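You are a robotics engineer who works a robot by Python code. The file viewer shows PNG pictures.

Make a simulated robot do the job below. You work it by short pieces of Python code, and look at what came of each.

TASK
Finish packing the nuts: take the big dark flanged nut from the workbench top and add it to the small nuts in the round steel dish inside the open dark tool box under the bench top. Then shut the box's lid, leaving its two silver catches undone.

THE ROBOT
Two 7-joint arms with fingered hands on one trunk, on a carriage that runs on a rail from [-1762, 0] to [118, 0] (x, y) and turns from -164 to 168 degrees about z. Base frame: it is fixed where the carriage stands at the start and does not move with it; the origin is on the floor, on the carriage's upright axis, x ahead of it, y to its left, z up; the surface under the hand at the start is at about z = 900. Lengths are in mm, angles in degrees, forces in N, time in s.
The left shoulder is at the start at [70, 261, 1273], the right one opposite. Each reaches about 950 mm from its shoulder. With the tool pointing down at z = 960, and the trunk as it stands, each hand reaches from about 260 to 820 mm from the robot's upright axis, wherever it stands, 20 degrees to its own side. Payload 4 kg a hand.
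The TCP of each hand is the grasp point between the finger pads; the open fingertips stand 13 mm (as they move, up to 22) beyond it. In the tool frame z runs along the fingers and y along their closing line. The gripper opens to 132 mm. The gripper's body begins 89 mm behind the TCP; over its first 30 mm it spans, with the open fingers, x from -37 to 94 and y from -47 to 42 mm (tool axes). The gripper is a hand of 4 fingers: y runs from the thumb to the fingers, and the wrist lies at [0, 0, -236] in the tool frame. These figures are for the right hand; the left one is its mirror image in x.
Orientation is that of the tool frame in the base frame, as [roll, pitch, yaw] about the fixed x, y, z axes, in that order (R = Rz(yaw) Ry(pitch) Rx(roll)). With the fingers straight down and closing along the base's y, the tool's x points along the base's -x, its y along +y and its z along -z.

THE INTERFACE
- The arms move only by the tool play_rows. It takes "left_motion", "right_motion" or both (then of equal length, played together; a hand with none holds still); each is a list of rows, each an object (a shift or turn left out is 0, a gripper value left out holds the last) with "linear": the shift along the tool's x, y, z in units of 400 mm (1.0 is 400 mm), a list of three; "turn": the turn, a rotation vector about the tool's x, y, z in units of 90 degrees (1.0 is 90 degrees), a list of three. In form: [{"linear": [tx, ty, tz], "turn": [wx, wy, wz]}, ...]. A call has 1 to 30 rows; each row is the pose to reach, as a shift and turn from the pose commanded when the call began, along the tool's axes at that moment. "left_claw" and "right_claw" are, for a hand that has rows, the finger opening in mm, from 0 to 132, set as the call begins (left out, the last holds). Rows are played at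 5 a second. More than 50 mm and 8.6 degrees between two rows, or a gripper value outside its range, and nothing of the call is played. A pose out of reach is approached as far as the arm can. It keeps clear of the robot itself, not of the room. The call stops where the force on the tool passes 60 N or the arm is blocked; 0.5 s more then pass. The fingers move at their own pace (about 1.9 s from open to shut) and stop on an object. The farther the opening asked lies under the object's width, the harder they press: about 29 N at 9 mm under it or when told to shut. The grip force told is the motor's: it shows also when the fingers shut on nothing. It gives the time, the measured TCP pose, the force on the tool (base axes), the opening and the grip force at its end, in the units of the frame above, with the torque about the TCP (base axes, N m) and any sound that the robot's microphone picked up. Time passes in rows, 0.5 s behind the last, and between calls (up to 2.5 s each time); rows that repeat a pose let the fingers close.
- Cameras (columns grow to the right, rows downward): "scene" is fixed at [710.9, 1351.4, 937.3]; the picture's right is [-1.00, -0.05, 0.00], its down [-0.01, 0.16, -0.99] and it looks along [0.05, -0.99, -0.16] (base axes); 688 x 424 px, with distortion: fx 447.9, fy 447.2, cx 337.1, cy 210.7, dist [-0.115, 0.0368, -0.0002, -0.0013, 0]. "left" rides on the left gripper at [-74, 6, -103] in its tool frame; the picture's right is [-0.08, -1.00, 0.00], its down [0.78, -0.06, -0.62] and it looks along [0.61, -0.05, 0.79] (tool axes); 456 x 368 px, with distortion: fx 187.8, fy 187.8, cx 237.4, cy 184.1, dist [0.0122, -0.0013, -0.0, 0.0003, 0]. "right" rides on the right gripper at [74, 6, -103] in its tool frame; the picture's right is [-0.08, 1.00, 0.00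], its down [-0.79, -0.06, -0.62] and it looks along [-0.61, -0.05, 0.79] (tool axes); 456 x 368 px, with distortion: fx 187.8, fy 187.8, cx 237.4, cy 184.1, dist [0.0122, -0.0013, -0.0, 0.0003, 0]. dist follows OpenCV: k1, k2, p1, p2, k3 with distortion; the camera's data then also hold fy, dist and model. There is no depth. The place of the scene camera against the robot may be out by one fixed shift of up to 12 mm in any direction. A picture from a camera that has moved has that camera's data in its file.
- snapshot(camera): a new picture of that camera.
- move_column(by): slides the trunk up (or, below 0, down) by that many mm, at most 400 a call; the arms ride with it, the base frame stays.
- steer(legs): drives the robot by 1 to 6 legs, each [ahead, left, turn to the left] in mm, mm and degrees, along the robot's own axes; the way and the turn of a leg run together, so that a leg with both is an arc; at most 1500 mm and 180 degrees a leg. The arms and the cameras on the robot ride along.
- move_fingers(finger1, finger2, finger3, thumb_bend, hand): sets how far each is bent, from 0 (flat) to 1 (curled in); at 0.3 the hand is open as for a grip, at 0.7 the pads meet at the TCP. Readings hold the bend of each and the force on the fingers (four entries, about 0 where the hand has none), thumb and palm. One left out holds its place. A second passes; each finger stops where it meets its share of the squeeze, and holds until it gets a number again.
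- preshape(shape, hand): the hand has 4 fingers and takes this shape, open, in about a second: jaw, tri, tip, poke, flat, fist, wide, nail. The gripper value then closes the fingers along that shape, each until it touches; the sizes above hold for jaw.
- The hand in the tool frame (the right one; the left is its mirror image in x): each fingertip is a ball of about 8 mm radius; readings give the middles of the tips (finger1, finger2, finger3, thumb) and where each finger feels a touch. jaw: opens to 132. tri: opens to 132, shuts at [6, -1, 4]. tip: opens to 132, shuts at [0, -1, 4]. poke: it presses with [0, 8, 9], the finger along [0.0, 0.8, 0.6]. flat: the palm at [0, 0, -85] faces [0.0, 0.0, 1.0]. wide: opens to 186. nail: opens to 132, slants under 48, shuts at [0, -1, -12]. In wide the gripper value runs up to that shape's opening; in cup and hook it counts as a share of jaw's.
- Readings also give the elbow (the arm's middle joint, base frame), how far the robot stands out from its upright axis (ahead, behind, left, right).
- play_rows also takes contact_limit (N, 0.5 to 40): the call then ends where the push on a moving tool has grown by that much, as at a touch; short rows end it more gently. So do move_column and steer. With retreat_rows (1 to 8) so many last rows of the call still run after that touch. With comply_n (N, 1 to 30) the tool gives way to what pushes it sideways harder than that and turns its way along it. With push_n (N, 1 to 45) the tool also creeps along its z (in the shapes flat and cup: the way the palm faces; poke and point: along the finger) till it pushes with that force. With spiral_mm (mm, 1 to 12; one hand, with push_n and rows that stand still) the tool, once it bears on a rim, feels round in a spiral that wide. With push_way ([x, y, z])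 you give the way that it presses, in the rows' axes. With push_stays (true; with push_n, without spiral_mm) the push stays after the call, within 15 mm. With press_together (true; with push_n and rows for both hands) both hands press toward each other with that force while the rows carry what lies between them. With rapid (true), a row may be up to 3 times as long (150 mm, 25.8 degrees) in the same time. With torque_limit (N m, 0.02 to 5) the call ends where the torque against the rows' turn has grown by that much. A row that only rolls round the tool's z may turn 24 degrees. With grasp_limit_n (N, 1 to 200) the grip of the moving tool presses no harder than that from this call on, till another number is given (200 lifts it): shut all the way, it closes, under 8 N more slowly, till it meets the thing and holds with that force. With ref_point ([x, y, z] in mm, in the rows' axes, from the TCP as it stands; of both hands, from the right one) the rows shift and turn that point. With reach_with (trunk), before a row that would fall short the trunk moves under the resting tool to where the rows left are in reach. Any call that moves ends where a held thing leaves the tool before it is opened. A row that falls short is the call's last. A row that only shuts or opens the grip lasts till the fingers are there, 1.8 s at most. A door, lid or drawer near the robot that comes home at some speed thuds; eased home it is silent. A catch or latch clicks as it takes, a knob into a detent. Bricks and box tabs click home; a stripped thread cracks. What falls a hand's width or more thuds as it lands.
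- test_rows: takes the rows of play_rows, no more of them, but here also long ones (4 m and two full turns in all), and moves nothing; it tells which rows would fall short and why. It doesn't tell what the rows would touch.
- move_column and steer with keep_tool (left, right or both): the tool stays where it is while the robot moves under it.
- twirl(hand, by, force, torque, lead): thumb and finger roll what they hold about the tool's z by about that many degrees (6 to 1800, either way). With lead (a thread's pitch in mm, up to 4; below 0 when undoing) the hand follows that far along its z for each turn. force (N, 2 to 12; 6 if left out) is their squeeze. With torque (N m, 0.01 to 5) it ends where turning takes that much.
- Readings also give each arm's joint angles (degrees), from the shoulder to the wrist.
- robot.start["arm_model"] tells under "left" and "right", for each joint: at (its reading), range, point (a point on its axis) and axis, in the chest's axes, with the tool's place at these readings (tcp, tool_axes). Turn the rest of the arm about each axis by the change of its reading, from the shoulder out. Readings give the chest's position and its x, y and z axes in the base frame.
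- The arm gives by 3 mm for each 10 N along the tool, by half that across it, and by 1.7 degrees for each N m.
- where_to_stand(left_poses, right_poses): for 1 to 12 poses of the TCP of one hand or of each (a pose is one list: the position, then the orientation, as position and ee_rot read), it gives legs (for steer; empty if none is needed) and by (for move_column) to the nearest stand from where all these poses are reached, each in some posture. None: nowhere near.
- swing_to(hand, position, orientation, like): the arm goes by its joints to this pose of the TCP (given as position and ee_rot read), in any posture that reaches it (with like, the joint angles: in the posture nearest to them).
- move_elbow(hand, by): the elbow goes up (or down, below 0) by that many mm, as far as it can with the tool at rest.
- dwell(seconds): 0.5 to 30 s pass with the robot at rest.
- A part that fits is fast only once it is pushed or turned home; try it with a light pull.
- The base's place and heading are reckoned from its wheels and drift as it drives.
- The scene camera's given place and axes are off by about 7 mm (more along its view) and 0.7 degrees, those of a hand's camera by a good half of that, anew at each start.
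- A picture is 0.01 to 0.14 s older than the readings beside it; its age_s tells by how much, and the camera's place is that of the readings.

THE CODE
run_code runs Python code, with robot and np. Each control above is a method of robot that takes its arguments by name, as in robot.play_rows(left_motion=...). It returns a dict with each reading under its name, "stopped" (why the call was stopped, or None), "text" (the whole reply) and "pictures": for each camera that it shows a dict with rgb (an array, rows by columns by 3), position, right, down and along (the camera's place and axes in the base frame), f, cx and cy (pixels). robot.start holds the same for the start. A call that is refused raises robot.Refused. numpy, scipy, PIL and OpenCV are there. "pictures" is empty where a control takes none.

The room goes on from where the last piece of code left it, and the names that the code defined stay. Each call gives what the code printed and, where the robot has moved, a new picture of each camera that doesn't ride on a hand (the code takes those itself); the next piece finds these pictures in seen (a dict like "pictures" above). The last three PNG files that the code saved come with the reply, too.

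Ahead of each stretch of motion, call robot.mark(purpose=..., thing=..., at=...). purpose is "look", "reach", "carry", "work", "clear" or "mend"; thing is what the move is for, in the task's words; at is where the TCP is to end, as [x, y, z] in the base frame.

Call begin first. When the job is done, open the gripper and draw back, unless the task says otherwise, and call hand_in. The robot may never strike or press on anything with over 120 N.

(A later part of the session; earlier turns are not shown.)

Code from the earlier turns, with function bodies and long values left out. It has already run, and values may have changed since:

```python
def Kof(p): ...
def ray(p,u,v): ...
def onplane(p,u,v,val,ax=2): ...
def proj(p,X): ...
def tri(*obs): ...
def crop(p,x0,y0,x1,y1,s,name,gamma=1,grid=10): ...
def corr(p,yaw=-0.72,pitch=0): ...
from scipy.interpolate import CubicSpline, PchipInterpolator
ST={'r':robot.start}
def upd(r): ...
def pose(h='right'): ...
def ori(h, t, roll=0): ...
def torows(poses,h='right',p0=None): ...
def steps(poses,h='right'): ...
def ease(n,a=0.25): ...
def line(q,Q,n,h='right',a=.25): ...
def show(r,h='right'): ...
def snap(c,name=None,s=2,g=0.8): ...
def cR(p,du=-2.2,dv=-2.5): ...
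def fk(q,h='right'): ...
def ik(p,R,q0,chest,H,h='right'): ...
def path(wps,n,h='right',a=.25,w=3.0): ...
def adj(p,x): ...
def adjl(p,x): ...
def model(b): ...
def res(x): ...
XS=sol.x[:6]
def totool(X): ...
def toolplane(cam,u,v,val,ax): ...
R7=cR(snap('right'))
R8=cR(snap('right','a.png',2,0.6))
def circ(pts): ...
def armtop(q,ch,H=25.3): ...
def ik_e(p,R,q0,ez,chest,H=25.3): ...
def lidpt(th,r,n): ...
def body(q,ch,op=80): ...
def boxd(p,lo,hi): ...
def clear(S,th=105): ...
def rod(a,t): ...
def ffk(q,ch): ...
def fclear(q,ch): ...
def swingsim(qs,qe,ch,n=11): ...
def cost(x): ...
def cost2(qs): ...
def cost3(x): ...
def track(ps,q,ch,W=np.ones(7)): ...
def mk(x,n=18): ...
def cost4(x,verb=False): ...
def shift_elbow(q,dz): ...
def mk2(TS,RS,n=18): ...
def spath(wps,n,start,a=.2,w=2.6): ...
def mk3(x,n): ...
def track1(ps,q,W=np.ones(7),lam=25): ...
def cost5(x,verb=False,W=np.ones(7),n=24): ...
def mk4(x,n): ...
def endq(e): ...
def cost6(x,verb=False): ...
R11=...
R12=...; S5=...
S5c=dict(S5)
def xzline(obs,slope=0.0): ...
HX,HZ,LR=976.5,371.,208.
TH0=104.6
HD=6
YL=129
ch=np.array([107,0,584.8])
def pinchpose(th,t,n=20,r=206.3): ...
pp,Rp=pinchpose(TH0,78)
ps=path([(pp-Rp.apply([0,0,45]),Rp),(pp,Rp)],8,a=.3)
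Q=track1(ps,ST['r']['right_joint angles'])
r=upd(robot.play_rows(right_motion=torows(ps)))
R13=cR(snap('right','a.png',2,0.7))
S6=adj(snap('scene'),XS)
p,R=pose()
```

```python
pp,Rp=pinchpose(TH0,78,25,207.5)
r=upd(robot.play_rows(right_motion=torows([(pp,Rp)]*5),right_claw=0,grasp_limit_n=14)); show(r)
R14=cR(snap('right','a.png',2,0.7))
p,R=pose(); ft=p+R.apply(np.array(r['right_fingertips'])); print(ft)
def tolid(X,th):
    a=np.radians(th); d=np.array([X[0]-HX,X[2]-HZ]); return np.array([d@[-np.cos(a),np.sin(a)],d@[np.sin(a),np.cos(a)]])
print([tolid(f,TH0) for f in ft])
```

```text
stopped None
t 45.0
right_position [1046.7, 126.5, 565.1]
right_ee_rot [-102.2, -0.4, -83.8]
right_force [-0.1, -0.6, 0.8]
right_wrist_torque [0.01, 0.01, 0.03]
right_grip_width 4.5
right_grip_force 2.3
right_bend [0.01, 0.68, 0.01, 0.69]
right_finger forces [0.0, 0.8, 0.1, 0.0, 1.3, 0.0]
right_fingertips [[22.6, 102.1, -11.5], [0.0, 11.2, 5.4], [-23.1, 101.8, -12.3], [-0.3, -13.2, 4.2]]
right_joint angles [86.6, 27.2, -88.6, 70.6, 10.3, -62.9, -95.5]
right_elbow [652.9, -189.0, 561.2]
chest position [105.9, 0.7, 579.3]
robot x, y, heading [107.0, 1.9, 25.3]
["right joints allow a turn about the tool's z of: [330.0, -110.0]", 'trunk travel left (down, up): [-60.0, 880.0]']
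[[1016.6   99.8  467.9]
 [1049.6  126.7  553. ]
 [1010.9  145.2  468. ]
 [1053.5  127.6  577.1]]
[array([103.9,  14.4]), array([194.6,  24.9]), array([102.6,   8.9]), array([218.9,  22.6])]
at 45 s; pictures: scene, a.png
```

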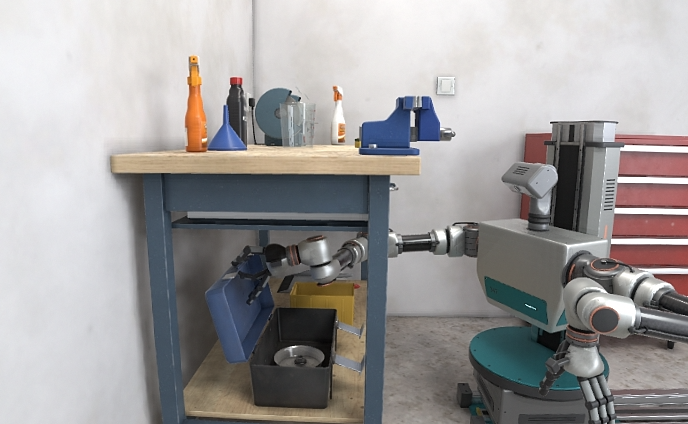

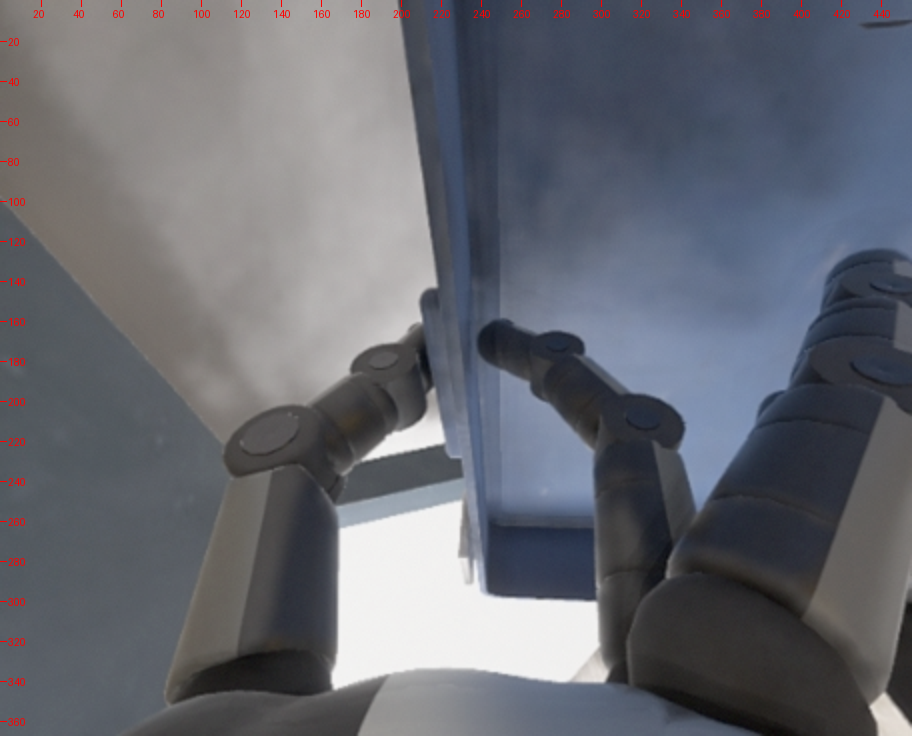

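```python
r=robot.snapshot(camera='right'); print({k:v for k,v in r.items() if k.startswith('right')}, r['text'][:600])
crop(cR(r['pictures']['right']),170,120,310,230,8,'a.png',0.6)
def fingers2d(w):
    ty=8+w/2+ (0.0); f=[(-ty,5),(-(25+(ty-8)*47/66),-13-min(7,(ty-8)*.2)),(-(39+(ty-8)*21/66),-45-(ty-8)*.09),(-38,-90)]
    ty=10+w/2; th=[(ty,4),(25+(ty-10)*.78,-15-min(5,(ty-10)*.15)),(48+(ty-10)*.35,-43-(ty-10)*.13),(35,-88)]
    return np.array(f),np.array(th)
def tool2base(T,t,pts):
    a=np.radians(t); return T+np.outer(pts[:,0],[np.cos(a),np.sin(a)])+np.outer(pts[:,1],[np.sin(a),-np.cos(a)])
LP=np.array([(r_,n_) for r_ in(203,208) for n_ in np.arange(0,41,1.)]+[(r_,0) for r_ in(204.5,206.5)]+[(215,n_) for n_ in np.arange(2,13,1.)]+[(r_,n_) for r_ in np.arange(100,201,2.) for n_ in(45,49)])
def lid2d(th):
    a=np.radians(th); return np.c_[HX-LP[:,0]*np.cos(a)+LP[:,1]*np.sin(a),HZ+LP[:,0]*np.sin(a)+LP[:,1]*np.cos(a)]
def segd(P_,S):
    d=1e9
    for a,b in zip(S[:-1],S[1:]):
        u=b-a; s=np.clip((P_-a)@u/(u@u),0,1); d=min(d,np.linalg.norm(P_-a-np.outer(s,u),axis=1).min())
    return d
def lowerpose(th,t,w,s,rr=205):
    f,_=fingers2d(w); d=f[1]-f[0]; d/=np.linalg.norm(d); nrm=np.array([-d[1],d[0]]); nrm*=np.sign(nrm[0])
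    c=f[0]+d*s+nrm*8
    return lidpt(th,rr,0)-tool2base(np.zeros(2),t,c[None])[0]
def simlid(seq,th):
    for T,t,w in seq:
        f,tb=fingers2d(w); F=tool2base(T,t,f); B=tool2base(T,t,tb)
        while segd(lid2d(th),F)<7.7 and th<110: th+=.1
        while th>0 and segd(lid2d(th-.1),F)>=7.7: th-=.1
        print('T',T,'t %.0f w %.0f  lid %.1f thumb gap %.1f tip(r,n)'%(t,w,th,segd(lid2d(th),B)-9),tolid([F[0,0],0,F[0,1]],th),'tip',F[0],'idle',tool2base(T,t,np.array([[-102,-12]]))[0])
p1,R1_=pinchpose(60,90,24,207); T1=p1[[0,2]]; print(T1)
seq=[(T1,90,7)]
ths=[58,55,51.5,47.5,43,38.5,34,29.5,25,20.5,16.5,13,10,8]
for k,th in enumerate(ths):
    w=min(66,7+14*(k+1)); t=np.interp(th,[8,20,45,60],[73,75,86,90]); s=np.interp(th,[8,25,58],[8,16,22])
    seq.append((lowerpose(th,t,w,s),t,w))
simlid(seq,60)
```

```text
{} taken
[889.5 561.3]
T [889.5 561.3] t 90 w 7  lid 66.7 thumb gap -4.0 tip(r,n) [196.6  -4.6] tip [894.5 549.8] idle [877.5 459.3]
T [885.7 569.2] t 89 w 21  lid 66.4 thumb gap 11.0 tip(r,n) [199.   -6.8] tip [890.6 550.6] idle [872.8 467.3]
T [877.2 567.4] t 89 w 35  lid 61.4 thumb gap 20.4 tip(r,n) [195.4  -1.5] tip [881.6 541.8] idle [862.9 465.8]
T [867.5 564.2] t 88 w 49  lid 53.2 thumb gap 29.6 tip(r,n) [191.6  11.8] tip [871.2 531.5] idle [851.5 462.7]
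T [856.8 559.2] t 87 w 63  lid 48.5 thumb gap 38.5 tip(r,n) [188.8  10.8] tip [859.5 519.5] idle [838.9 458.1]
T [845.6 548.3] t 85 w 66  lid 43.7 thumb gap 38.2 tip(r,n) [187.5   8.9] tip [847.1 507. ] idle [825.  447.7]
T [835.6 535.3] t 83 w 66  lid 39.1 thumb gap 34.0 tip(r,n) [186.9   6.6] tip [835.6 494. ] idle [811.5 435.4]
T [826.5 521.5] t 81 w 66  lid 34.4 thumb gap 30.0 tip(r,n) [186.6   4.6] tip [825.1 480.2] idle [799.  422.5]
T [818.4 507. ] t 79 w 66  lid 29.9 thumb gap 26.4 tip(r,n) [186.7   2. ] tip [815.7 465.8] idle [787.5 409.1]
T [811.5 491.9] t 77 w 66  lid 25.3 thumb gap 24.2 tip(r,n) [187.1  -0.2] tip [807.2 450.8] idle [777.2 395.1]
T [804.3 476.2] t 75 w 66  lid 20.7 thumb gap 22.8 tip(r,n) [189.1  -2.7] tip [798.7 435.3] idle [766.7 380.7]
T [798.3 462.3] t 74 w 66  lid 16.6 thumb gap 21.7 tip(r,n) [191.1  -4.3] tip [792.1 421.5] idle [759.4 367.3]
T [793.8 450. ] t 74 w 66  lid 13.1 thumb gap 20.3 tip(r,n) [193.   -5.6] tip [787.2 409.3] idle [753.9 355.4]
T [790.6 439.4] t 73 w 66  lid 10.1 thumb gap 18.9 tip(r,n) [194.8  -6.6] tip [783.6 398.6] idle [749.8 345.1]
T [788.7 432.2] t 73 w 66  lid 8.0 thumb gap 18.3 tip(r,n) [196.   -6.8] tip [781.5 391.5] idle [747.4 338.2]
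at 45 s; pictures: a.png
```

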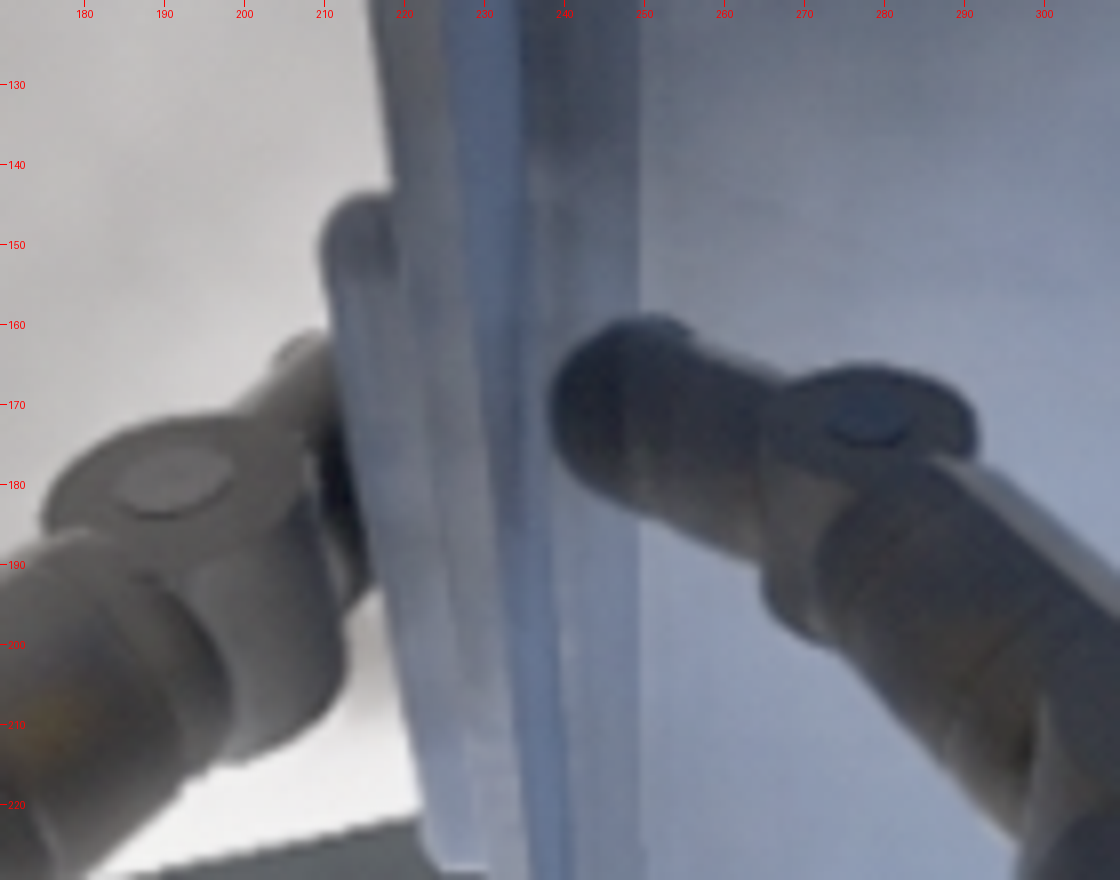

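```python
YL=127.5
ps=[pinchpose(TH0+(61-TH0)*s,78+14*s,24,206.8) for s in ease(14,.3)]
Q=track1(ps,ST['r']['right_joint angles']); print(steps(ps),Q[-1],np.array([fclear(q,ch)[0] for q in Q]).min(0))
robot.mark(purpose='work',thing="tool box's lid",at=ps[-1][0].round().tolist())
r=upd(robot.play_rows(right_motion=torows(ps))); show(r)
R15=cR(snap('right','a.png',2,0.7))
S7=adj(snap('scene'),XS); crop(S7,190,200,420,415,5,'b.png',0.6)
p,R=pose(); ft=p+R.apply(np.array(r['right_fingertips'])); print(ft)
```

```text
[14.4  1.3] [ 80.1  34.  -92.  101.6 -11.8 -87.7 -84.2] [ 56.1  99.2  64.   83.  176.7 117.9 181.4  84.5 -10. ]
stopped None
t 48.1
right_position [893.2, 127.8, 562.0]
right_ee_rot [-87.9, 0.1, -83.9]
right_force [1.0, -0.2, -0.9]
right_wrist_torque [-0.03, -0.03, 0.02]
right_grip_width 4.6
right_grip_force 14.2
right_bend [0.26, 0.71, 0.19, 0.69]
right_finger forces [0.0, 11.8, 0.0, 0.0, 11.6, 0.1]
right_fingertips [[22.7, 77.5, 3.5], [-0.1, 7.2, 4.1], [-23.6, 84.1, 2.3], [0.0, -8.1, 0.8]]
right_joint angles [79.5, 33.6, -90.6, 101.2, -12.1, -87.3, -85.2]
right_elbow [648.0, -231.9, 522.2]
chest position [105.9, 0.7, 579.3]
robot x, y, heading [107.0, 1.9, 25.3]
["right joints allow a turn about the tool's z of: [290.0, -130.0]", 'trunk travel left (down, up): [-60.0, 880.0]']
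[[901.9 106.  484.6]
 [897.5 128.4 555. ]
 [896.  152.  478.1]
 [893.7 127.8 570.1]]
at 48 s; pictures: scene, a.png, b.png
```

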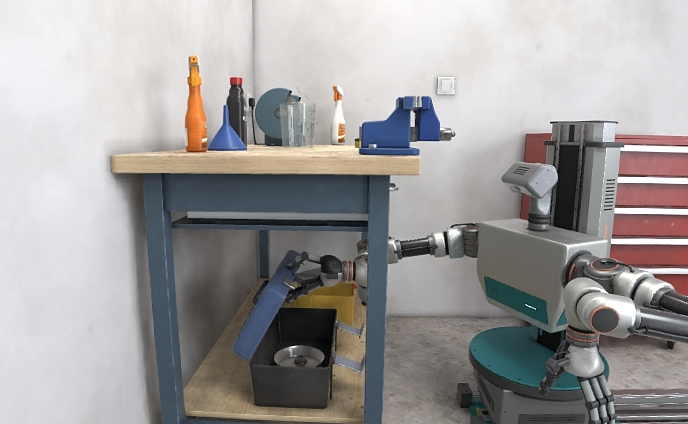

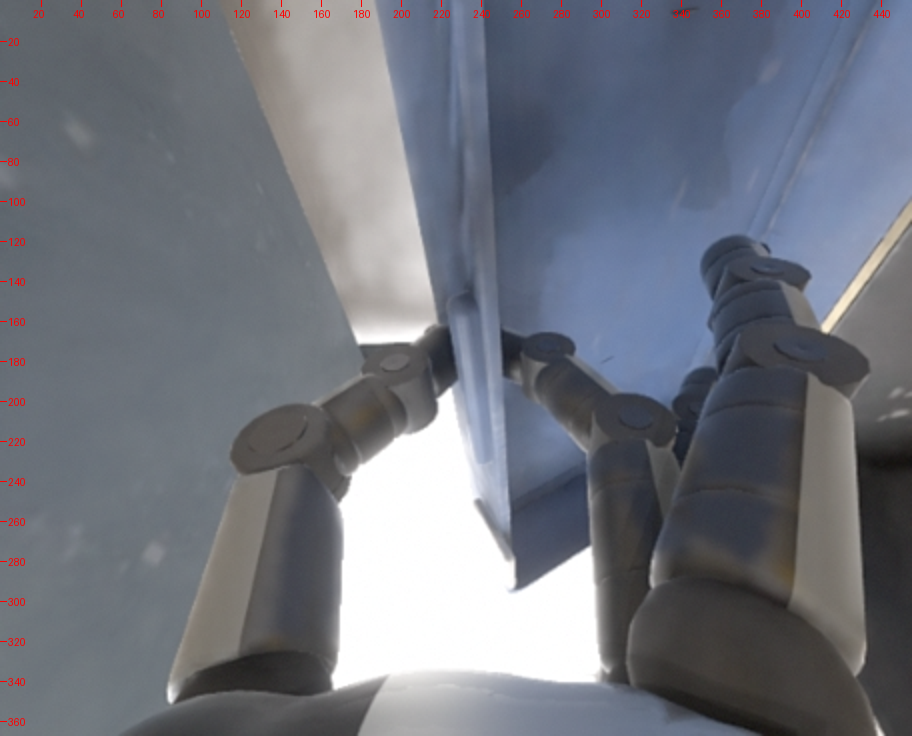

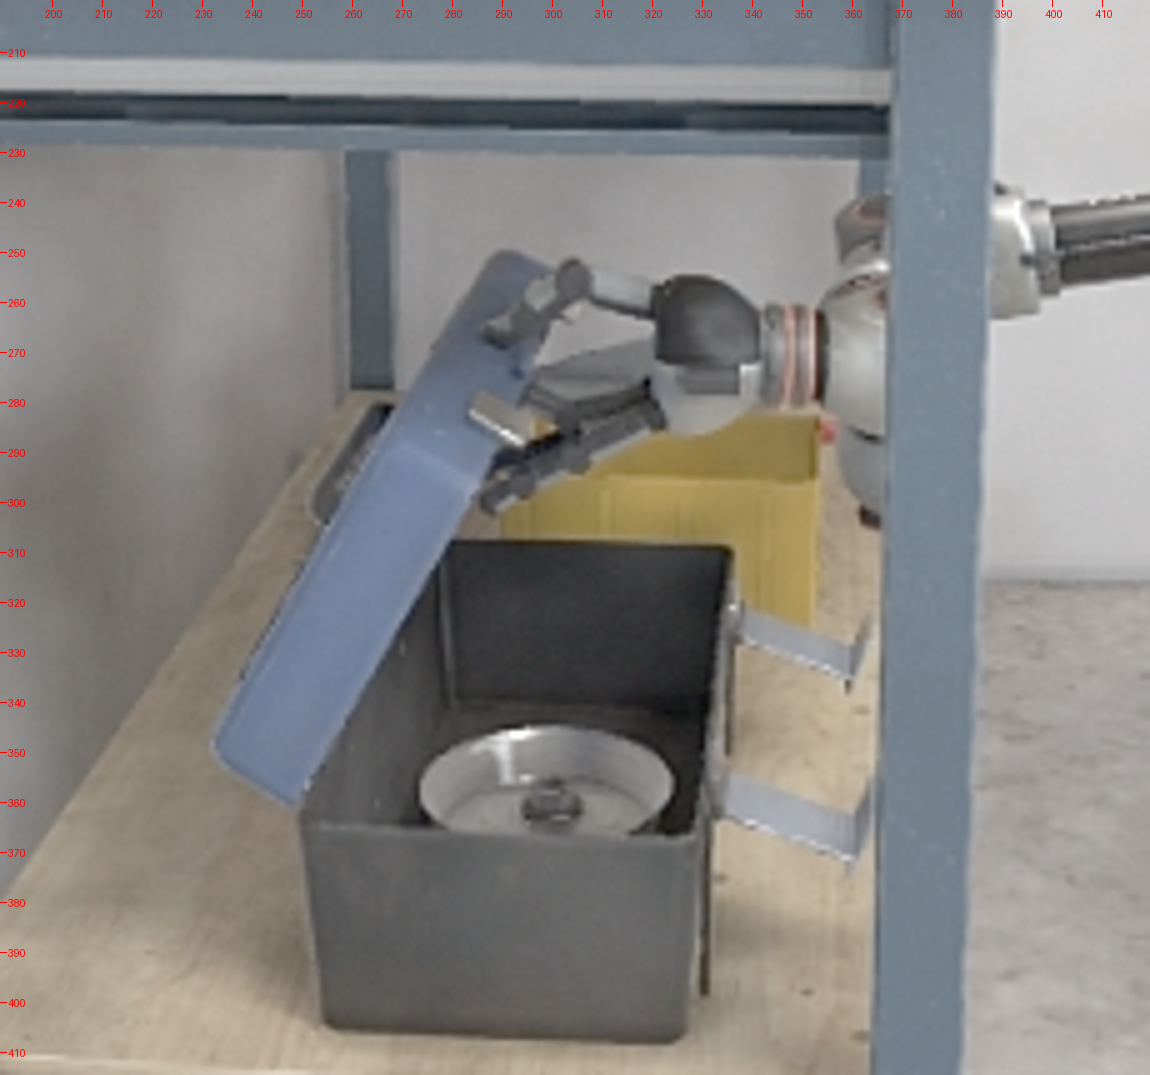

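```python
print('lid angle from scene',tolid(onplane(S5c,286,294,325,1),61),tolid(onplane(S5c,268,288,325,1),61))
ps=[pinchpose(61+(48-61)*s,92+4*s,23,206.8) for s in ease(5,.3)]; ps+=[ps[-1]]*2
Q=track1(ps,ST['r']['right_joint angles']); print(steps(ps),Q[-1],np.array([fclear(q,ch)[0] for q in Q]).min(0))
robot.mark(purpose='work',thing="tool box's lid",at=ps[-1][0].round().tolist())
r=upd(robot.play_rows(right_motion=torows(ps))); show(r); print(r['text'])
R16=cR(snap('right','a.png',2,0.7))
S8=adj(snap('scene'),XS); crop(S8,190,200,420,415,5,'b.png',0.6)
p,R=pose(); ft=p+R.apply(np.array(r['right_fingertips'])); print(ft)
```

```text
lid angle from scene [216.    1.6] [206.9  46.6]
[11.9  1. ] [ 75.9  33.4 -93.9 105.7 -20.1 -93.8 -82.5] [102.5  83.8  43.1  61.9 165.9 108.3 171.1 104.9 103.5]
stopped None
t 49.6
right_position [850.9, 127.9, 538.1]
right_ee_rot [-84.0, -0.2, -84.1]
right_force [-1.8, 0.9, 1.5]
right_wrist_torque [-0.02, -0.11, 0.0]
right_grip_width 3.2
right_grip_force 14.2
right_bend [0.26, 0.7, 0.19, 0.69]
right_finger forces [0.0, 12.9, 0.0, 0.1, 14.5, 0.0]
right_fingertips [[22.7, 77.5, 3.5], [0.0, 8.3, 4.7], [-23.6, 84.1, 2.3], [0.1, -7.6, 0.5]]
right_joint angles [76.9, 33.1, -94.4, 105.5, -19.3, -93.8, -82.5]
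right_elbow [647.8, -232.3, 501.9]
chest position [106.1, 0.0, 579.6]
robot x, y, heading [107.0, 1.9, 25.2]
["right joints allow a turn about the tool's z of: [310.0, -130.0]", 'trunk travel left (down, up): [-60.0, 880.0]']
t: 49.6
left_position: [255.8, 533.6, 396.4]
left_ee_rot: [180.0, 0.1, -154.8]
left_force: [0.1, -0.3, -0.4]
left_mean force: [-0.56, -0.1, -0.04]
left_wrist_torque: [0.02, -0.01, 0.01]
left_grip_width: 131.8
left_grip_force: 0.1
left_shape: jaw
left_bend: [0.3, 0.3, 0.3, 0.3]
left_finger forces: [0.0, 0.0, 0.0, 0.1, 0.0, 0.0]
left_fingertips: [[-22.9, 73.7, 4.7], [0.0, 73.9, 4.9], [23.0, 73.5, 5.4], [0.4, -76.0, 4.0]]
left_joint angles: [71.2, 88.2, -61.4, 122.6, -85.2, 98.5, -55.4]
left_elbow: [-59.3, 619.6, 582.8]
right_position: [850.9, 127.9, 538.1]
right_ee_rot: [-84.0, -0.2, -84.1]
right_force: [-1.8, 0.9, 1.5]
right_mean force: [-1.59, 0.01, 0.39]
right_wrist_torque: [-0.02, -0.11, 0.0]
right_grip_width: 3.2
right_grip_force: 14.2
right_shape: tip
right_bend: [0.26, 0.7, 0.19, 0.69]
right_finger forces: [0.0, 12.9, 0.0, 0.1, 14.5, 0.0]
right_fingertips: [[22.7, 77.5, 3.5], [0.0, 8.3, 4.7], [-23.6, 84.1, 2.3], [0.1, -7.6, 0.5]]
right_touch: [-, [0.1, 2.9, 2.1], -, [0.1, -2.7, 3.8]]
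right_joint angles: [76.9, 33.1, -94.4, 105.5, -19.3, -93.8, -82.5]
right_elbow: [647.8, -232.3, 501.9]
right joints allow a turn about the tool's z of: [310.0, -130.0]
trunk travel left (down, up): [-60.0, 880.0]
robot x, y, heading: [107.0, 1.9, 25.2]
stands out: [759.0, 1933.0, 994.0, 504.0]
chest position: [106.1, 0.0, 579.6]
chest axes: [[0.9052, 0.4249, 0.0002], [-0.4249, 0.9052, -0.0001], [-0.0002, 0.0, 1.0]]
[[864.8 106.2 461.5]
 [856.4 128.4 530.3]
 [859.5 152.2 454.6]
 [850.6 127.8 545.7]]
at 50 s; pictures: scene, a.png, b.png
```

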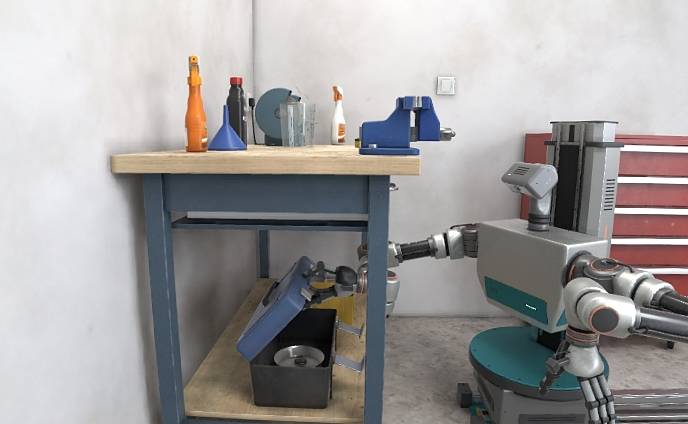

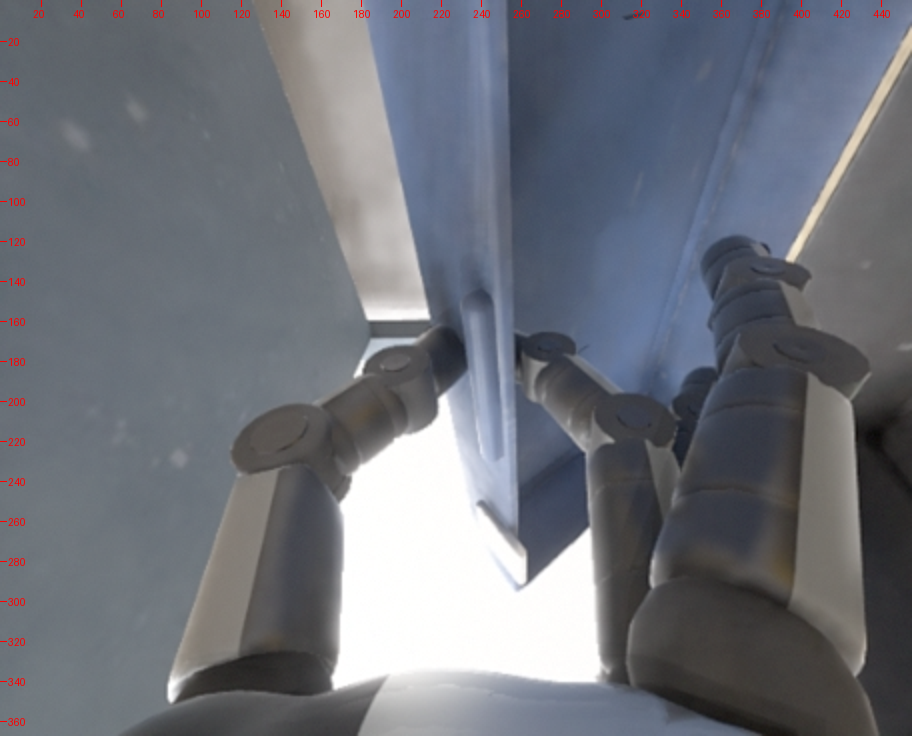

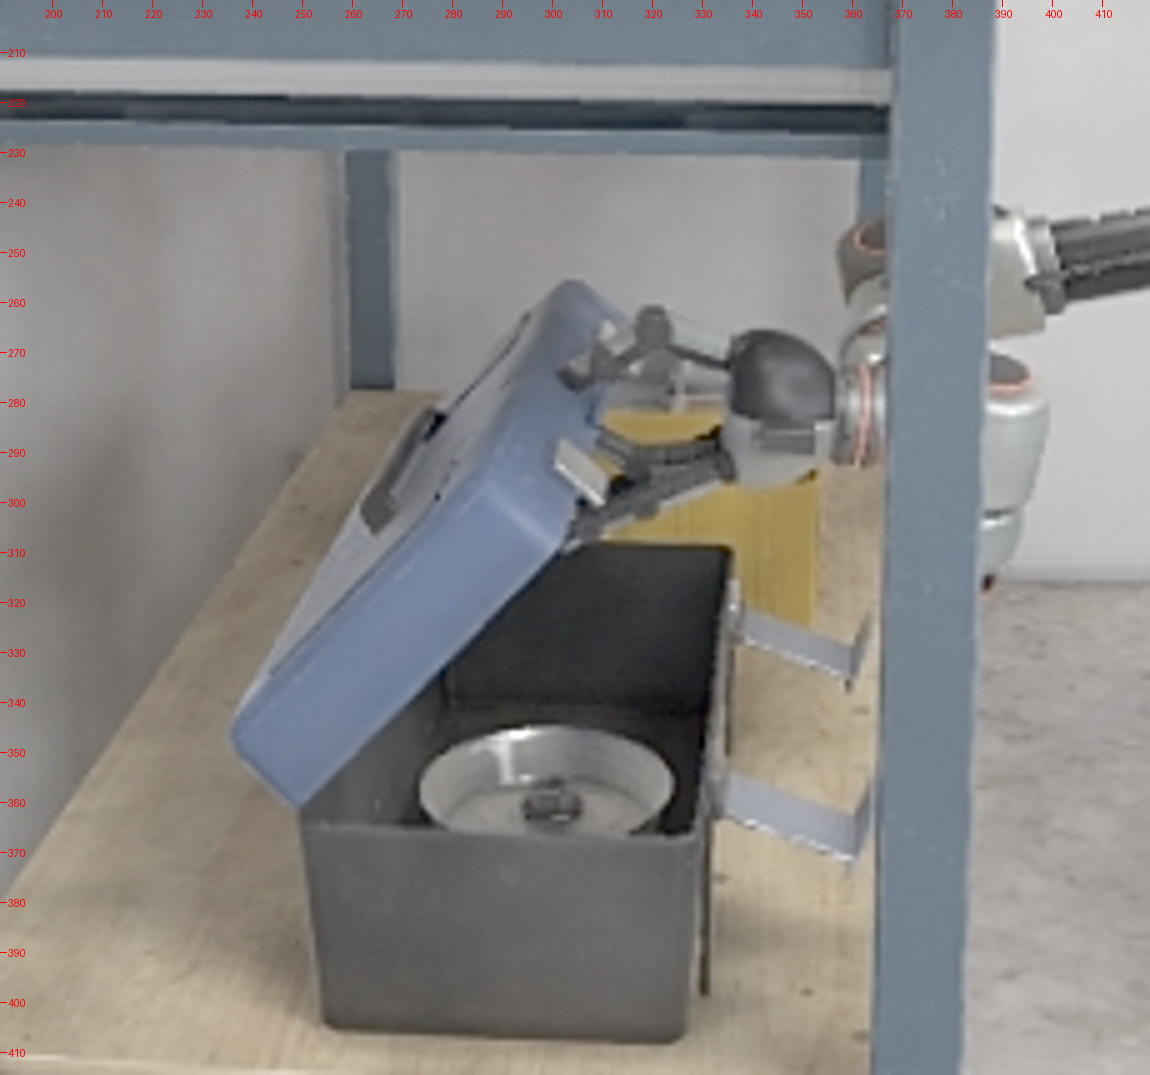

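```python
p,R=pose(); T0=p[[0,2]]
n=15; seq=[]
Tend=lowerpose(9,74,66,8)
W_=np.array([T0,[838,534],lowerpose(35,88,66,19),lowerpose(27,82,66,16),lowerpose(18,76,66,12),Tend]); tt=[96,94,88,82,76,74]
u=np.r_[0,np.cumsum(np.linalg.norm(np.diff(W_,axis=0),axis=1))]; u/=u[-1]; print(W_)
for k,s in enumerate(ease(n,.35)):
    seq.append((PchipInterpolator(u,W_)(min(s,1)),float(np.interp(s,u,tt)),min(66,7+14*(k+1))))
simlid(seq,48)
ps=[(np.array([T[0],128,T[1]]),ori(HD,t,90)) for T,t,w in seq]
Q=track1(ps,ST['r']['right_joint angles']); print(steps(ps),Q[-1],np.abs(Q).max(0),np.array([fclear(q,ch)[0] for q in Q]).min(0),ffk(Q[-1],ch)[0][3])
print(robot.test_rows(right_motion=torows(ps))['text'])
```

```text
[[850.9 538.1]
 [838.  534. ]
 [825.4 526.9]
 [811.6 500. ]
 [799.  468. ]
 [788.7 436. ]]
T [848.2 537.5] t 96 w 21  lid 42.4 thumb gap 8.5 tip(r,n) [189.9  27.7] tip [855.  519.5] idle [846.2 434.8]
T [843.5 536.1] t 95 w 35  lid 40.5 thumb gap 18.3 tip(r,n) [186.7  24.8] tip [850.6 511.1] idle [840.2 433.4]
T [837.  533.6] t 94 w 49  lid 38.4 thumb gap 27.4 tip(r,n) [184.9  19.9] tip [843.9 501.4] idle [831.3 431. ]
T [828.5 529.3] t 90 w 63  lid 36.4 thumb gap 34.3 tip(r,n) [185.8  10.6] tip [833.3 489.8] idle [816.  427.4]
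T [821.5 521.8] t 87 w 66  lid 34.1 thumb gap 33.1 tip(r,n) [187.7   5.2] tip [824.  480.5] idle [803.4 420.7]
T [816.4 511.5] t 84 w 66  lid 30.9 thumb gap 29.5 tip(r,n) [187.5   3.4] tip [817.4 470.2] idle [794.5 411.1]
T [811.9 500.6] t 82 w 66  lid 27.6 thumb gap 26.6 tip(r,n) [187.3   1.7] tip [811.3 459.3] idle [786.1 401.2]
T [807.5 490.3] t 80 w 66  lid 24.5 thumb gap 24.7 tip(r,n) [188.    0.1] tip [805.4 449.1] idle [778.3 391.9]
T [803.4 479.9] t 78 w 66  lid 21.5 thumb gap 23.2 tip(r,n) [189.1  -1.7] tip [799.9 438.7] idle [770.8 382.5]
T [799.5 469.3] t 76 w 66  lid 18.6 thumb gap 21.9 tip(r,n) [190.7  -3.7] tip [794.6 428.3] idle [763.6 373.1]
T [795.8 458.7] t 75 w 66  lid 15.5 thumb gap 21.3 tip(r,n) [191.9  -4.6] tip [790.3 417.8] idle [758.5 363.1]
T [792.9 450. ] t 75 w 66  lid 13.0 thumb gap 20.6 tip(r,n) [193.2  -5.4] tip [787.1 409.2] idle [754.7 354.7]
T [790.8 443.3] t 74 w 66  lid 11.1 thumb gap 19.8 tip(r,n) [194.3  -6. ] tip [784.7 402.5] idle [751.9 348.3]
T [789.4 438.6] t 74 w 66  lid 9.8 thumb gap 19.2 tip(r,n) [195.2  -6.5] tip [783.  397.8] idle [750.  343.8]
T [788.7 436. ] t 74 w 66  lid 9.1 thumb gap 18.7 tip(r,n) [195.7  -6.8] tip [782.2 395.2] idle [749.  341.3]
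[11.7  3.8] [  69.    31.3  -90.7  116.2   -4.2 -103.5  -83.5] [ 76.4  33.3  94.5 116.3  19.4 103.5  85.7] [127.4 -10.  -10.   34.3 162.1 110.4 162.8 119.9 129.7] [ 635.4 -223.5  464.4]
every row is in reach
right fingertips at the last pose, as now bent (base frame): [[775.0, 104.0, 359.0], [793.0, 129.0, 426.0], [767.0, 150.0, 354.0], [793.0, 129.0, 442.0]]
at 50 s; pictures: scene
```

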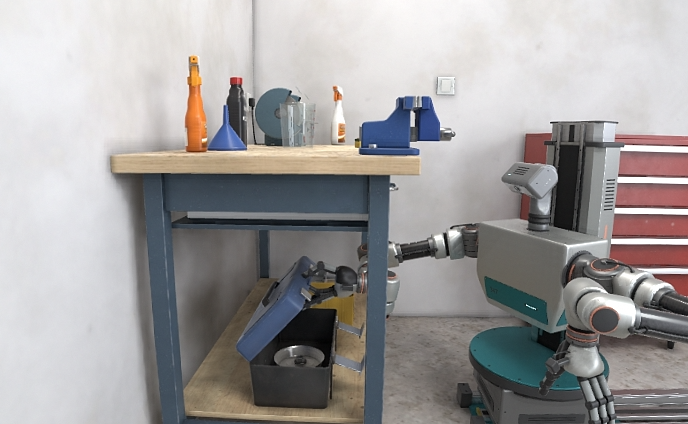

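```python
n=16; seq=[]
tt=[96,93,83,72,66,66]
W_=np.array([T0,[839,534],lowerpose(35,83,66,17),lowerpose(27,72,66,13),lowerpose(19,66,66,10),lowerpose(9,66,66,7)])
u=np.r_[0,np.cumsum(np.linalg.norm(np.diff(W_,axis=0),axis=1))]; u/=u[-1]; print(W_)
for k,s in enumerate(ease(n,.35)):
    s=min(s,1); seq.append((PchipInterpolator(u,W_)(s),float(PchipInterpolator(u,tt)(s)),min(66,7+14*(k+1))))
simlid(seq,48)
ps=[(np.array([T[0],128,T[1]]),ori(HD-3*min(1,k/8),t,90)) for k,(T,t,w) in enumerate(seq)]
Q=track1(ps,ST['r']['right_joint angles']); print(steps(ps),Q[-1],np.abs(Q).max(0),np.array([fclear(q,ch)[0] for q in Q]).min(0),ffk(Q[-1],ch)[0][3])
print(robot.test_rows(right_motion=torows(ps))['text'])
```

```text
[[850.9 538.1]
 [839.  534. ]
 [826.7 524.9]
 [814.6 496.4]
 [803.7 468.1]
 [792.1 433.8]]
T [848.4 537.5] t 96 w 21  lid 42.3 thumb gap 8.8 tip(r,n) [189.7  28.3] tip [855.2 519.6] idle [846.7 434.8]
T [844.2 536.2] t 95 w 35  lid 40.5 thumb gap 18.5 tip(r,n) [186.3  25.3] tip [851.3 511.2] idle [840.8 433.5]
T [838.5 533.8] t 93 w 49  lid 38.5 thumb gap 26.9 tip(r,n) [184.1  20.4] tip [845.1 501.5] idle [831.5 431.3]
T [831.4 529.4] t 87 w 63  lid 36.6 thumb gap 32.8 tip(r,n) [184.7  10.7] tip [834.6 489.7] idle [814.8 428. ]
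T [825.  522.4] t 81 w 66  lid 34.8 thumb gap 30.2 tip(r,n) [188.2   3.2] tip [823.8 481.1] idle [797.9 423.3]
T [820.6 513.1] t 77 w 66  lid 32.1 thumb gap 26.3 tip(r,n) [189.3   0.5] tip [816.4 472. ] idle [786.3 416.3]
T [817.  502.8] t 74 w 66  lid 29.1 thumb gap 23.7 tip(r,n) [189.4  -1.3] tip [810.3 462. ] idle [777.  408.1]
T [813.2 492.8] t 71 w 66  lid 26.2 thumb gap 22.4 tip(r,n) [190.2  -2.9] tip [804.6 452.4] idle [768.6 400.3]
T [809.3 483.1] t 68 w 66  lid 23.4 thumb gap 21.6 tip(r,n) [191.7  -4.4] tip [798.8 443.1] idle [760.4 392.8]
T [805.6 473.3] t 66 w 66  lid 20.6 thumb gap 20.3 tip(r,n) [193.1  -5.6] tip [793.7 433.7] idle [753.7 384.7]
T [802.  463.4] t 66 w 66  lid 17.7 thumb gap 19.3 tip(r,n) [193.8  -6.3] tip [789.9 423.9] idle [749.6 375.1]
T [798.8 454. ] t 66 w 66  lid 14.9 thumb gap 18.3 tip(r,n) [194.7  -6.8] tip [786.6 414.5] idle [746.3 365.7]
T [796.1 446.3] t 66 w 66  lid 12.6 thumb gap 17.5 tip(r,n) [195.6  -7.1] tip [784.  406.8] idle [743.7 358. ]
T [794.2 440.3] t 66 w 66  lid 10.9 thumb gap 16.6 tip(r,n) [196.5  -7.5] tip [782.1 400.8] idle [741.7 352. ]
T [792.9 436.2] t 66 w 66  lid 9.7 thumb gap 16.0 tip(r,n) [197.3  -7.7] tip [780.7 396.7] idle [740.4 347.9]
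T [792.1 433.8] t 66 w 66  lid 9.0 thumb gap 15.7 tip(r,n) [197.7  -7.8] tip [780.  394.3] idle [739.6 345.5]
[10.9  6. ] [  69.4   29.4  -85.6  115.4    5.7 -106.7  -85. ] [ 76.4  33.3  94.5 115.4  19.6 106.8  88.3] [104.3   5.6 -10.   36.  155.2 110.  162.7 119.5 129.2] [ 636.9 -210.8  467.6]
every row is in reach
right fingertips at the last pose, as now bent (base frame): [[767.0, 105.0, 360.0], [795.0, 129.0, 424.0], [760.0, 150.0, 356.0], [797.0, 129.0, 439.0]]
at 50 s; pictures: scene
```

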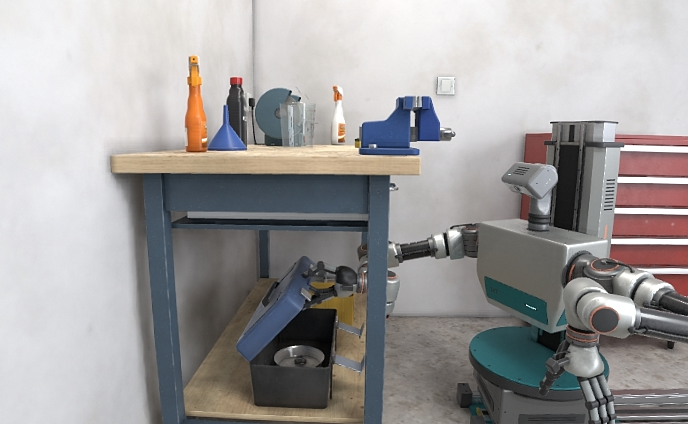

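```python
ps=[(np.array([T[0],128,T[1]]),ori(HD,t,90)) for k,(T,t,w) in enumerate(seq)]
robot.mark(purpose='work',thing="tool box's lid",at=ps[-1][0].round().tolist())
r=upd(robot.play_rows(right_motion=torows(ps),right_claw=66)); show(r); print(r.get('right_touch'))
R17=cR(snap('right','a.png',2,0.7))
S9=adj(snap('scene'),XS); crop(S9,210,240,420,415,6,'b.png',0.6)
p,R=pose(); ft=p+R.apply(np.array(r['right_fingertips'])); print(ft)
```

```text
stopped None
t 53.2
right_position [794.0, 129.2, 431.6]
right_ee_rot [-113.7, 0.1, -83.9]
right_force [3.0, -0.8, -2.4]
right_wrist_torque [-0.03, -0.14, -0.02]
right_grip_width 65.6
right_grip_force 0.0
right_bend [0.02, 0.5, 0.01, 0.5]
right_finger forces [0.0, 3.1, 0.0, 0.0, 0.0, 0.0]
right_fingertips [[22.9, 102.3, -12.2], [-0.1, 41.1, 5.1], [-23.4, 102.5, -12.0], [0.3, -42.1, 2.8]]
right_joint angles [69.6, 31.1, -86.1, 116.4, 5.3, -103.0, -86.0]
right_elbow [639.5, -224.6, 465.5]
chest position [105.8, -1.1, 582.3]
robot x, y, heading [107.0, 1.9, 25.3]
["right joints allow a turn about the tool's z of: [230.0, -130.0]", 'trunk travel left (down, up): [-60.0, 880.0]']
[None, [-0.3, 40.6, -5.4], None, None]
[[744.4 101.  342.8]
 [782.2 128.1 391.9]
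 [739.6 147.1 342.6]
 [813.4 130.9 469. ]]
at 53 s; pictures: scene, a.png, b.png
```

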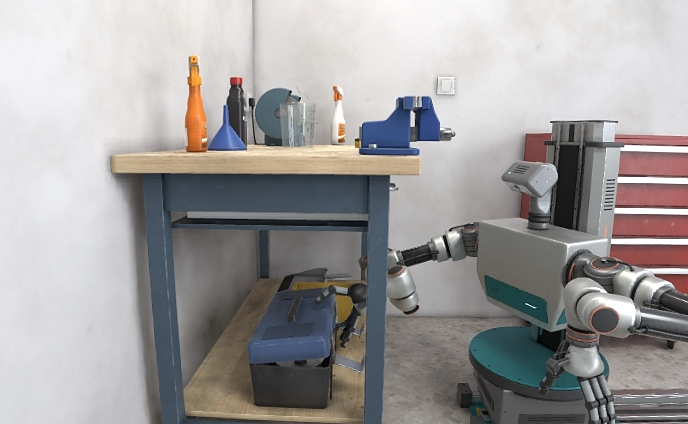

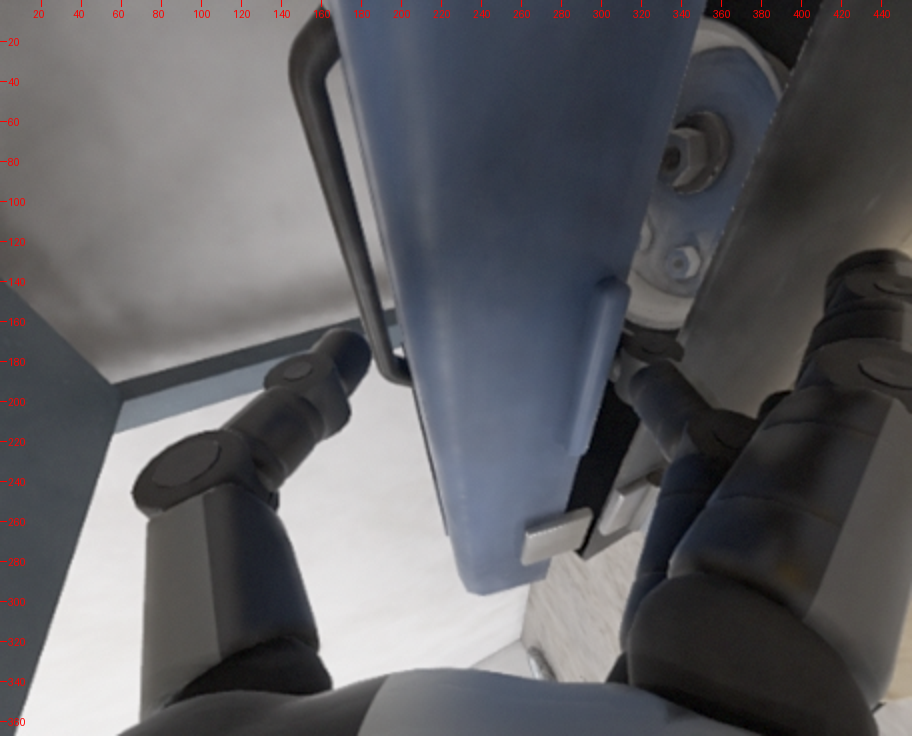

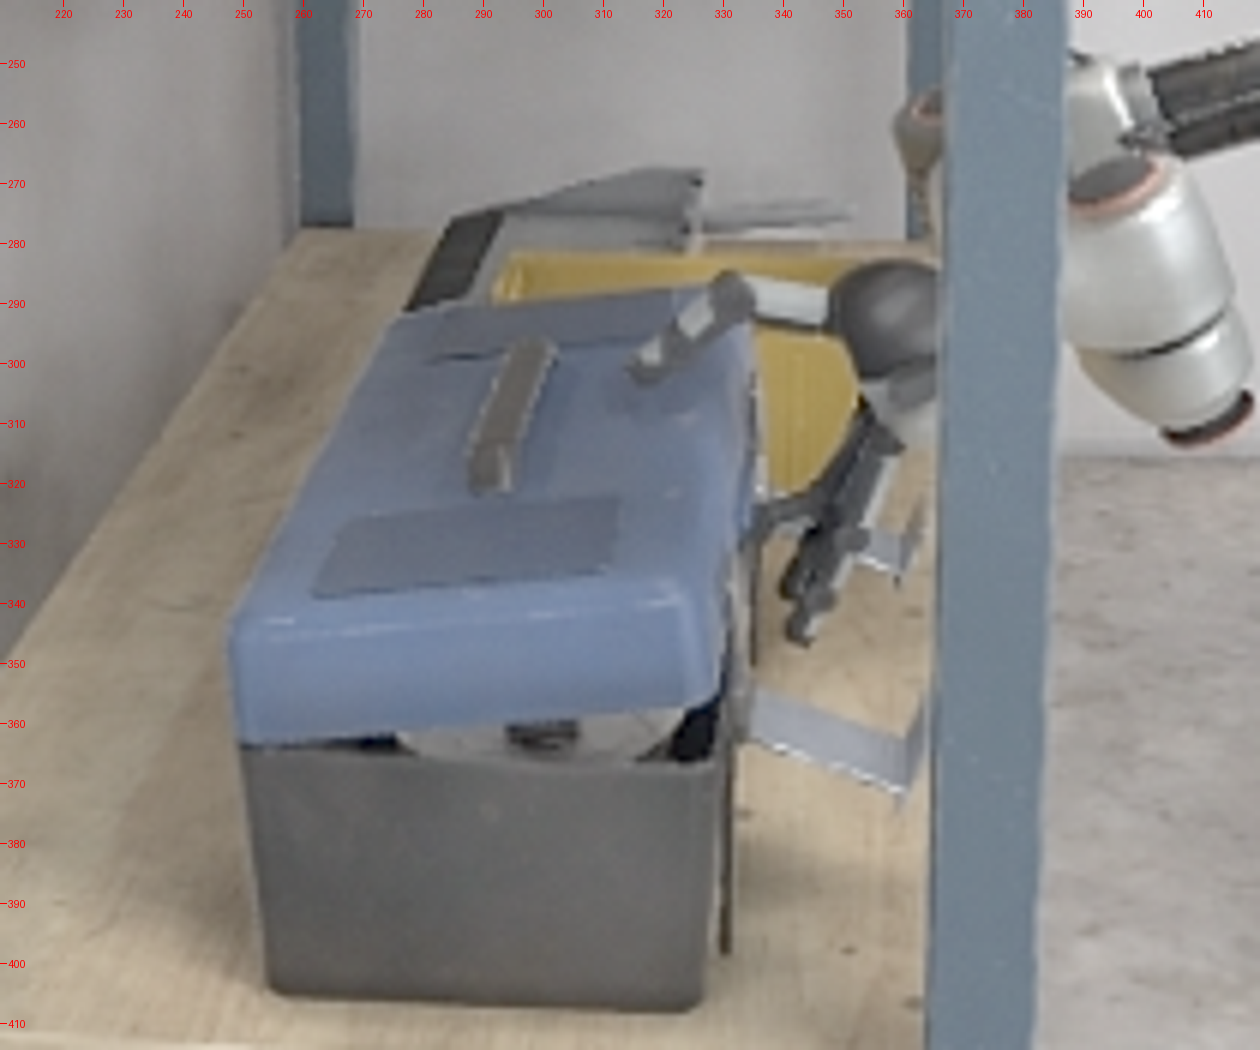

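```python
crop(R17,260,100,400,300,6,'a.png',0.6)
print(R17['position'])
for z in [368,371,374]: print(z,[onplane(R17,*uv,z) for uv in [(411,0),(365,107),(343,163),(292,277)]])
print('lid edge',[onplane(R17,*uv,399.5) for uv in [(350,10),(314,138),(285,250)]])
print('lip near',onplane(R17,313,143,97,1),onplane(R17,301,141,97,1),onplane(R17,306,138.5,97,1),'far',onplane(R17,291,226,163,1),onplane(R17,283,226,163,1))
S9c=dict(S9); S9c['cx']+=1; S9c['cy']-=1
print('scene A',onplane(S9c,329.3,356,325,1),'rim',onplane(S9c,329.5,366.8,325,1), 'tips',proj(S9c,ft))
```

```text
[706.8  44.5 468. ]
368 [array([770. ,  47.2, 368. ]), array([768.9,  86.6, 368. ]), array([766.8, 121.7, 368. ]), array([764.2, 315.3, 368. ])]
371 [array([768.1,  47.2, 371. ]), array([767.1,  85.3, 371. ]), array([765. , 119.4, 371. ]), array([762.5, 307.2, 371. ])]
374 [array([766.2,  47.1, 374. ]), array([765.2,  84. , 374. ]), array([763.2, 117.1, 374. ]), array([760.8, 299.1, 374. ])]
lid edge [array([768.3,  48.5, 399.5]), array([767.4,  95.3, 399.5]), array([763. , 207.7, 399.5])]
lip near [766.   97.  400.8] [770.1  97.  404.9] [770.9  97.  401.1] far [761.  163.  403.8] [763.5 163.  409. ]
scene A [766.9 325.  400.9] rim [766.2 325.  371.3] tips [[341.4 338.3]
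 [328.3 326.4]
 [342.4 345.3]
 [317.6 301.5]]
at 53 s; pictures: a.png
```

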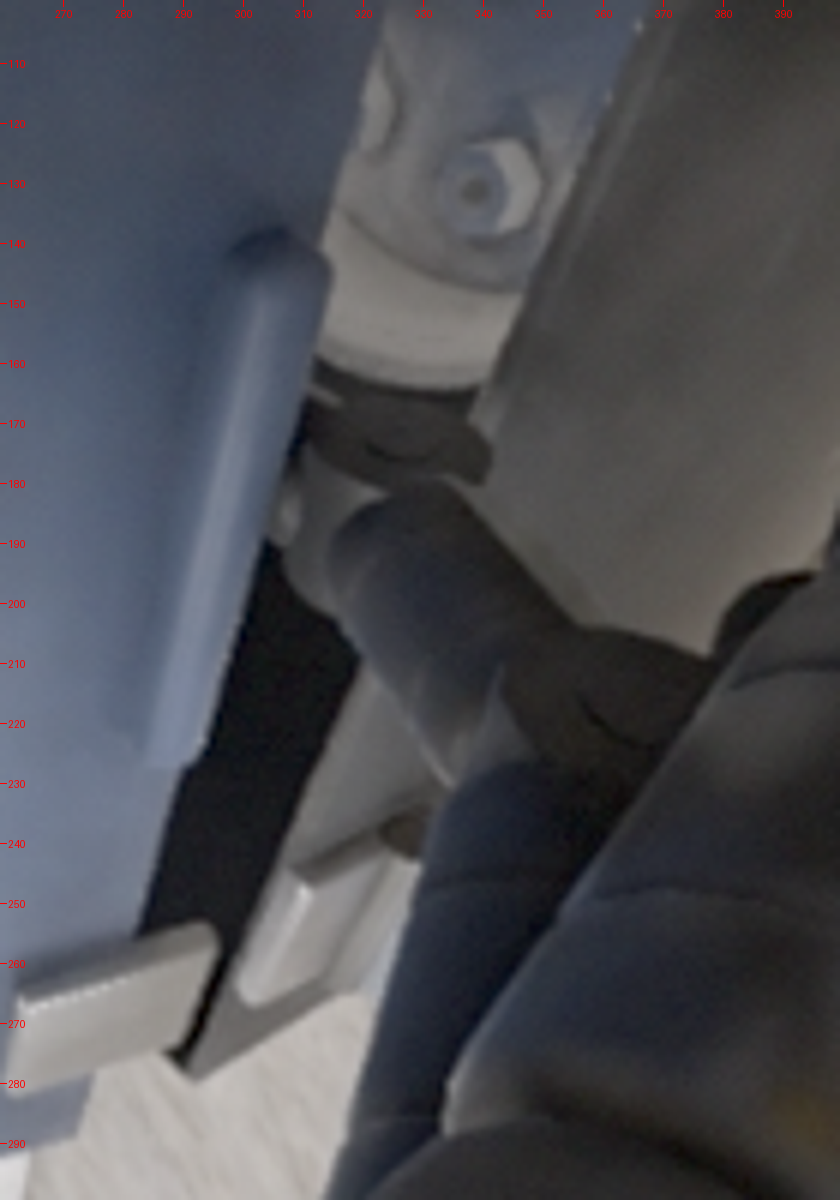

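```python
p,R=pose(); base=(np.array([793.3,128.6,432.3]),ori(HD,66,90)); off=p-ft[1]
tips=[(779,389.5),(774.5,386),(770,383),(766,381),(762.5,379.3),(760,377),(758.5,374.5),(757.8,372),(757.5,369.5),(757.4,367),(757.2,364.5),(756.5,362)]
ps=[(np.array([x+off[0],128.6,z+off[2]]),ori(HD,66,90)) for x,z in tips]
robot.mark(purpose='work',thing="tool box's lid",at=ps[-1][0].round().tolist())
r=upd(robot.play_rows(right_motion=torows(ps,p0=base))); show(r); print(r.get('right_touch'))
R18=cR(snap('right','a.png',2,0.7))
S10=adj(snap('scene'),XS); crop(S10,210,240,420,415,6,'b.png',0.6)
p,R=pose(); ft=p+R.apply(np.array(r['right_fingertips'])); print(ft)
```

```text
stopped None
t 56.1
right_position [768.2, 129.1, 402.8]
right_ee_rot [-113.9, 0.2, -83.9]
right_force [0.2, 0.3, -0.5]
right_wrist_torque [-0.01, 0.04, 0.01]
right_grip_width 62.1
right_grip_force 0.0
right_bend [0.02, 0.52, 0.01, 0.5]
right_finger forces [0.1, 0.6, 0.0, 0.1, 0.0, 0.0]
right_fingertips [[22.9, 102.3, -12.2], [0.0, 37.1, 5.7], [-23.4, 102.5, -12.0], [0.3, -42.1, 2.8]]
right_joint angles [66.5, 30.3, -88.6, 118.3, 1.9, -105.3, -83.4]
right_elbow [630.4, -221.4, 449.9]
chest position [105.6, -1.1, 582.3]
robot x, y, heading [107.0, 1.9, 25.3]
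["right joints allow a turn about the tool's z of: [220.0, -140.0]", 'trunk travel left (down, up): [-60.0, 880.0]', 'heard: click']
[None, [-0.7, 30.0, 5.7], None, None]
[[718.3 101.  314.1]
 [758.4 128.2 366.6]
 [713.5 147.1 314. ]
 [787.8 130.8 440.2]]
at 56 s; pictures: scene, a.png, b.png
```

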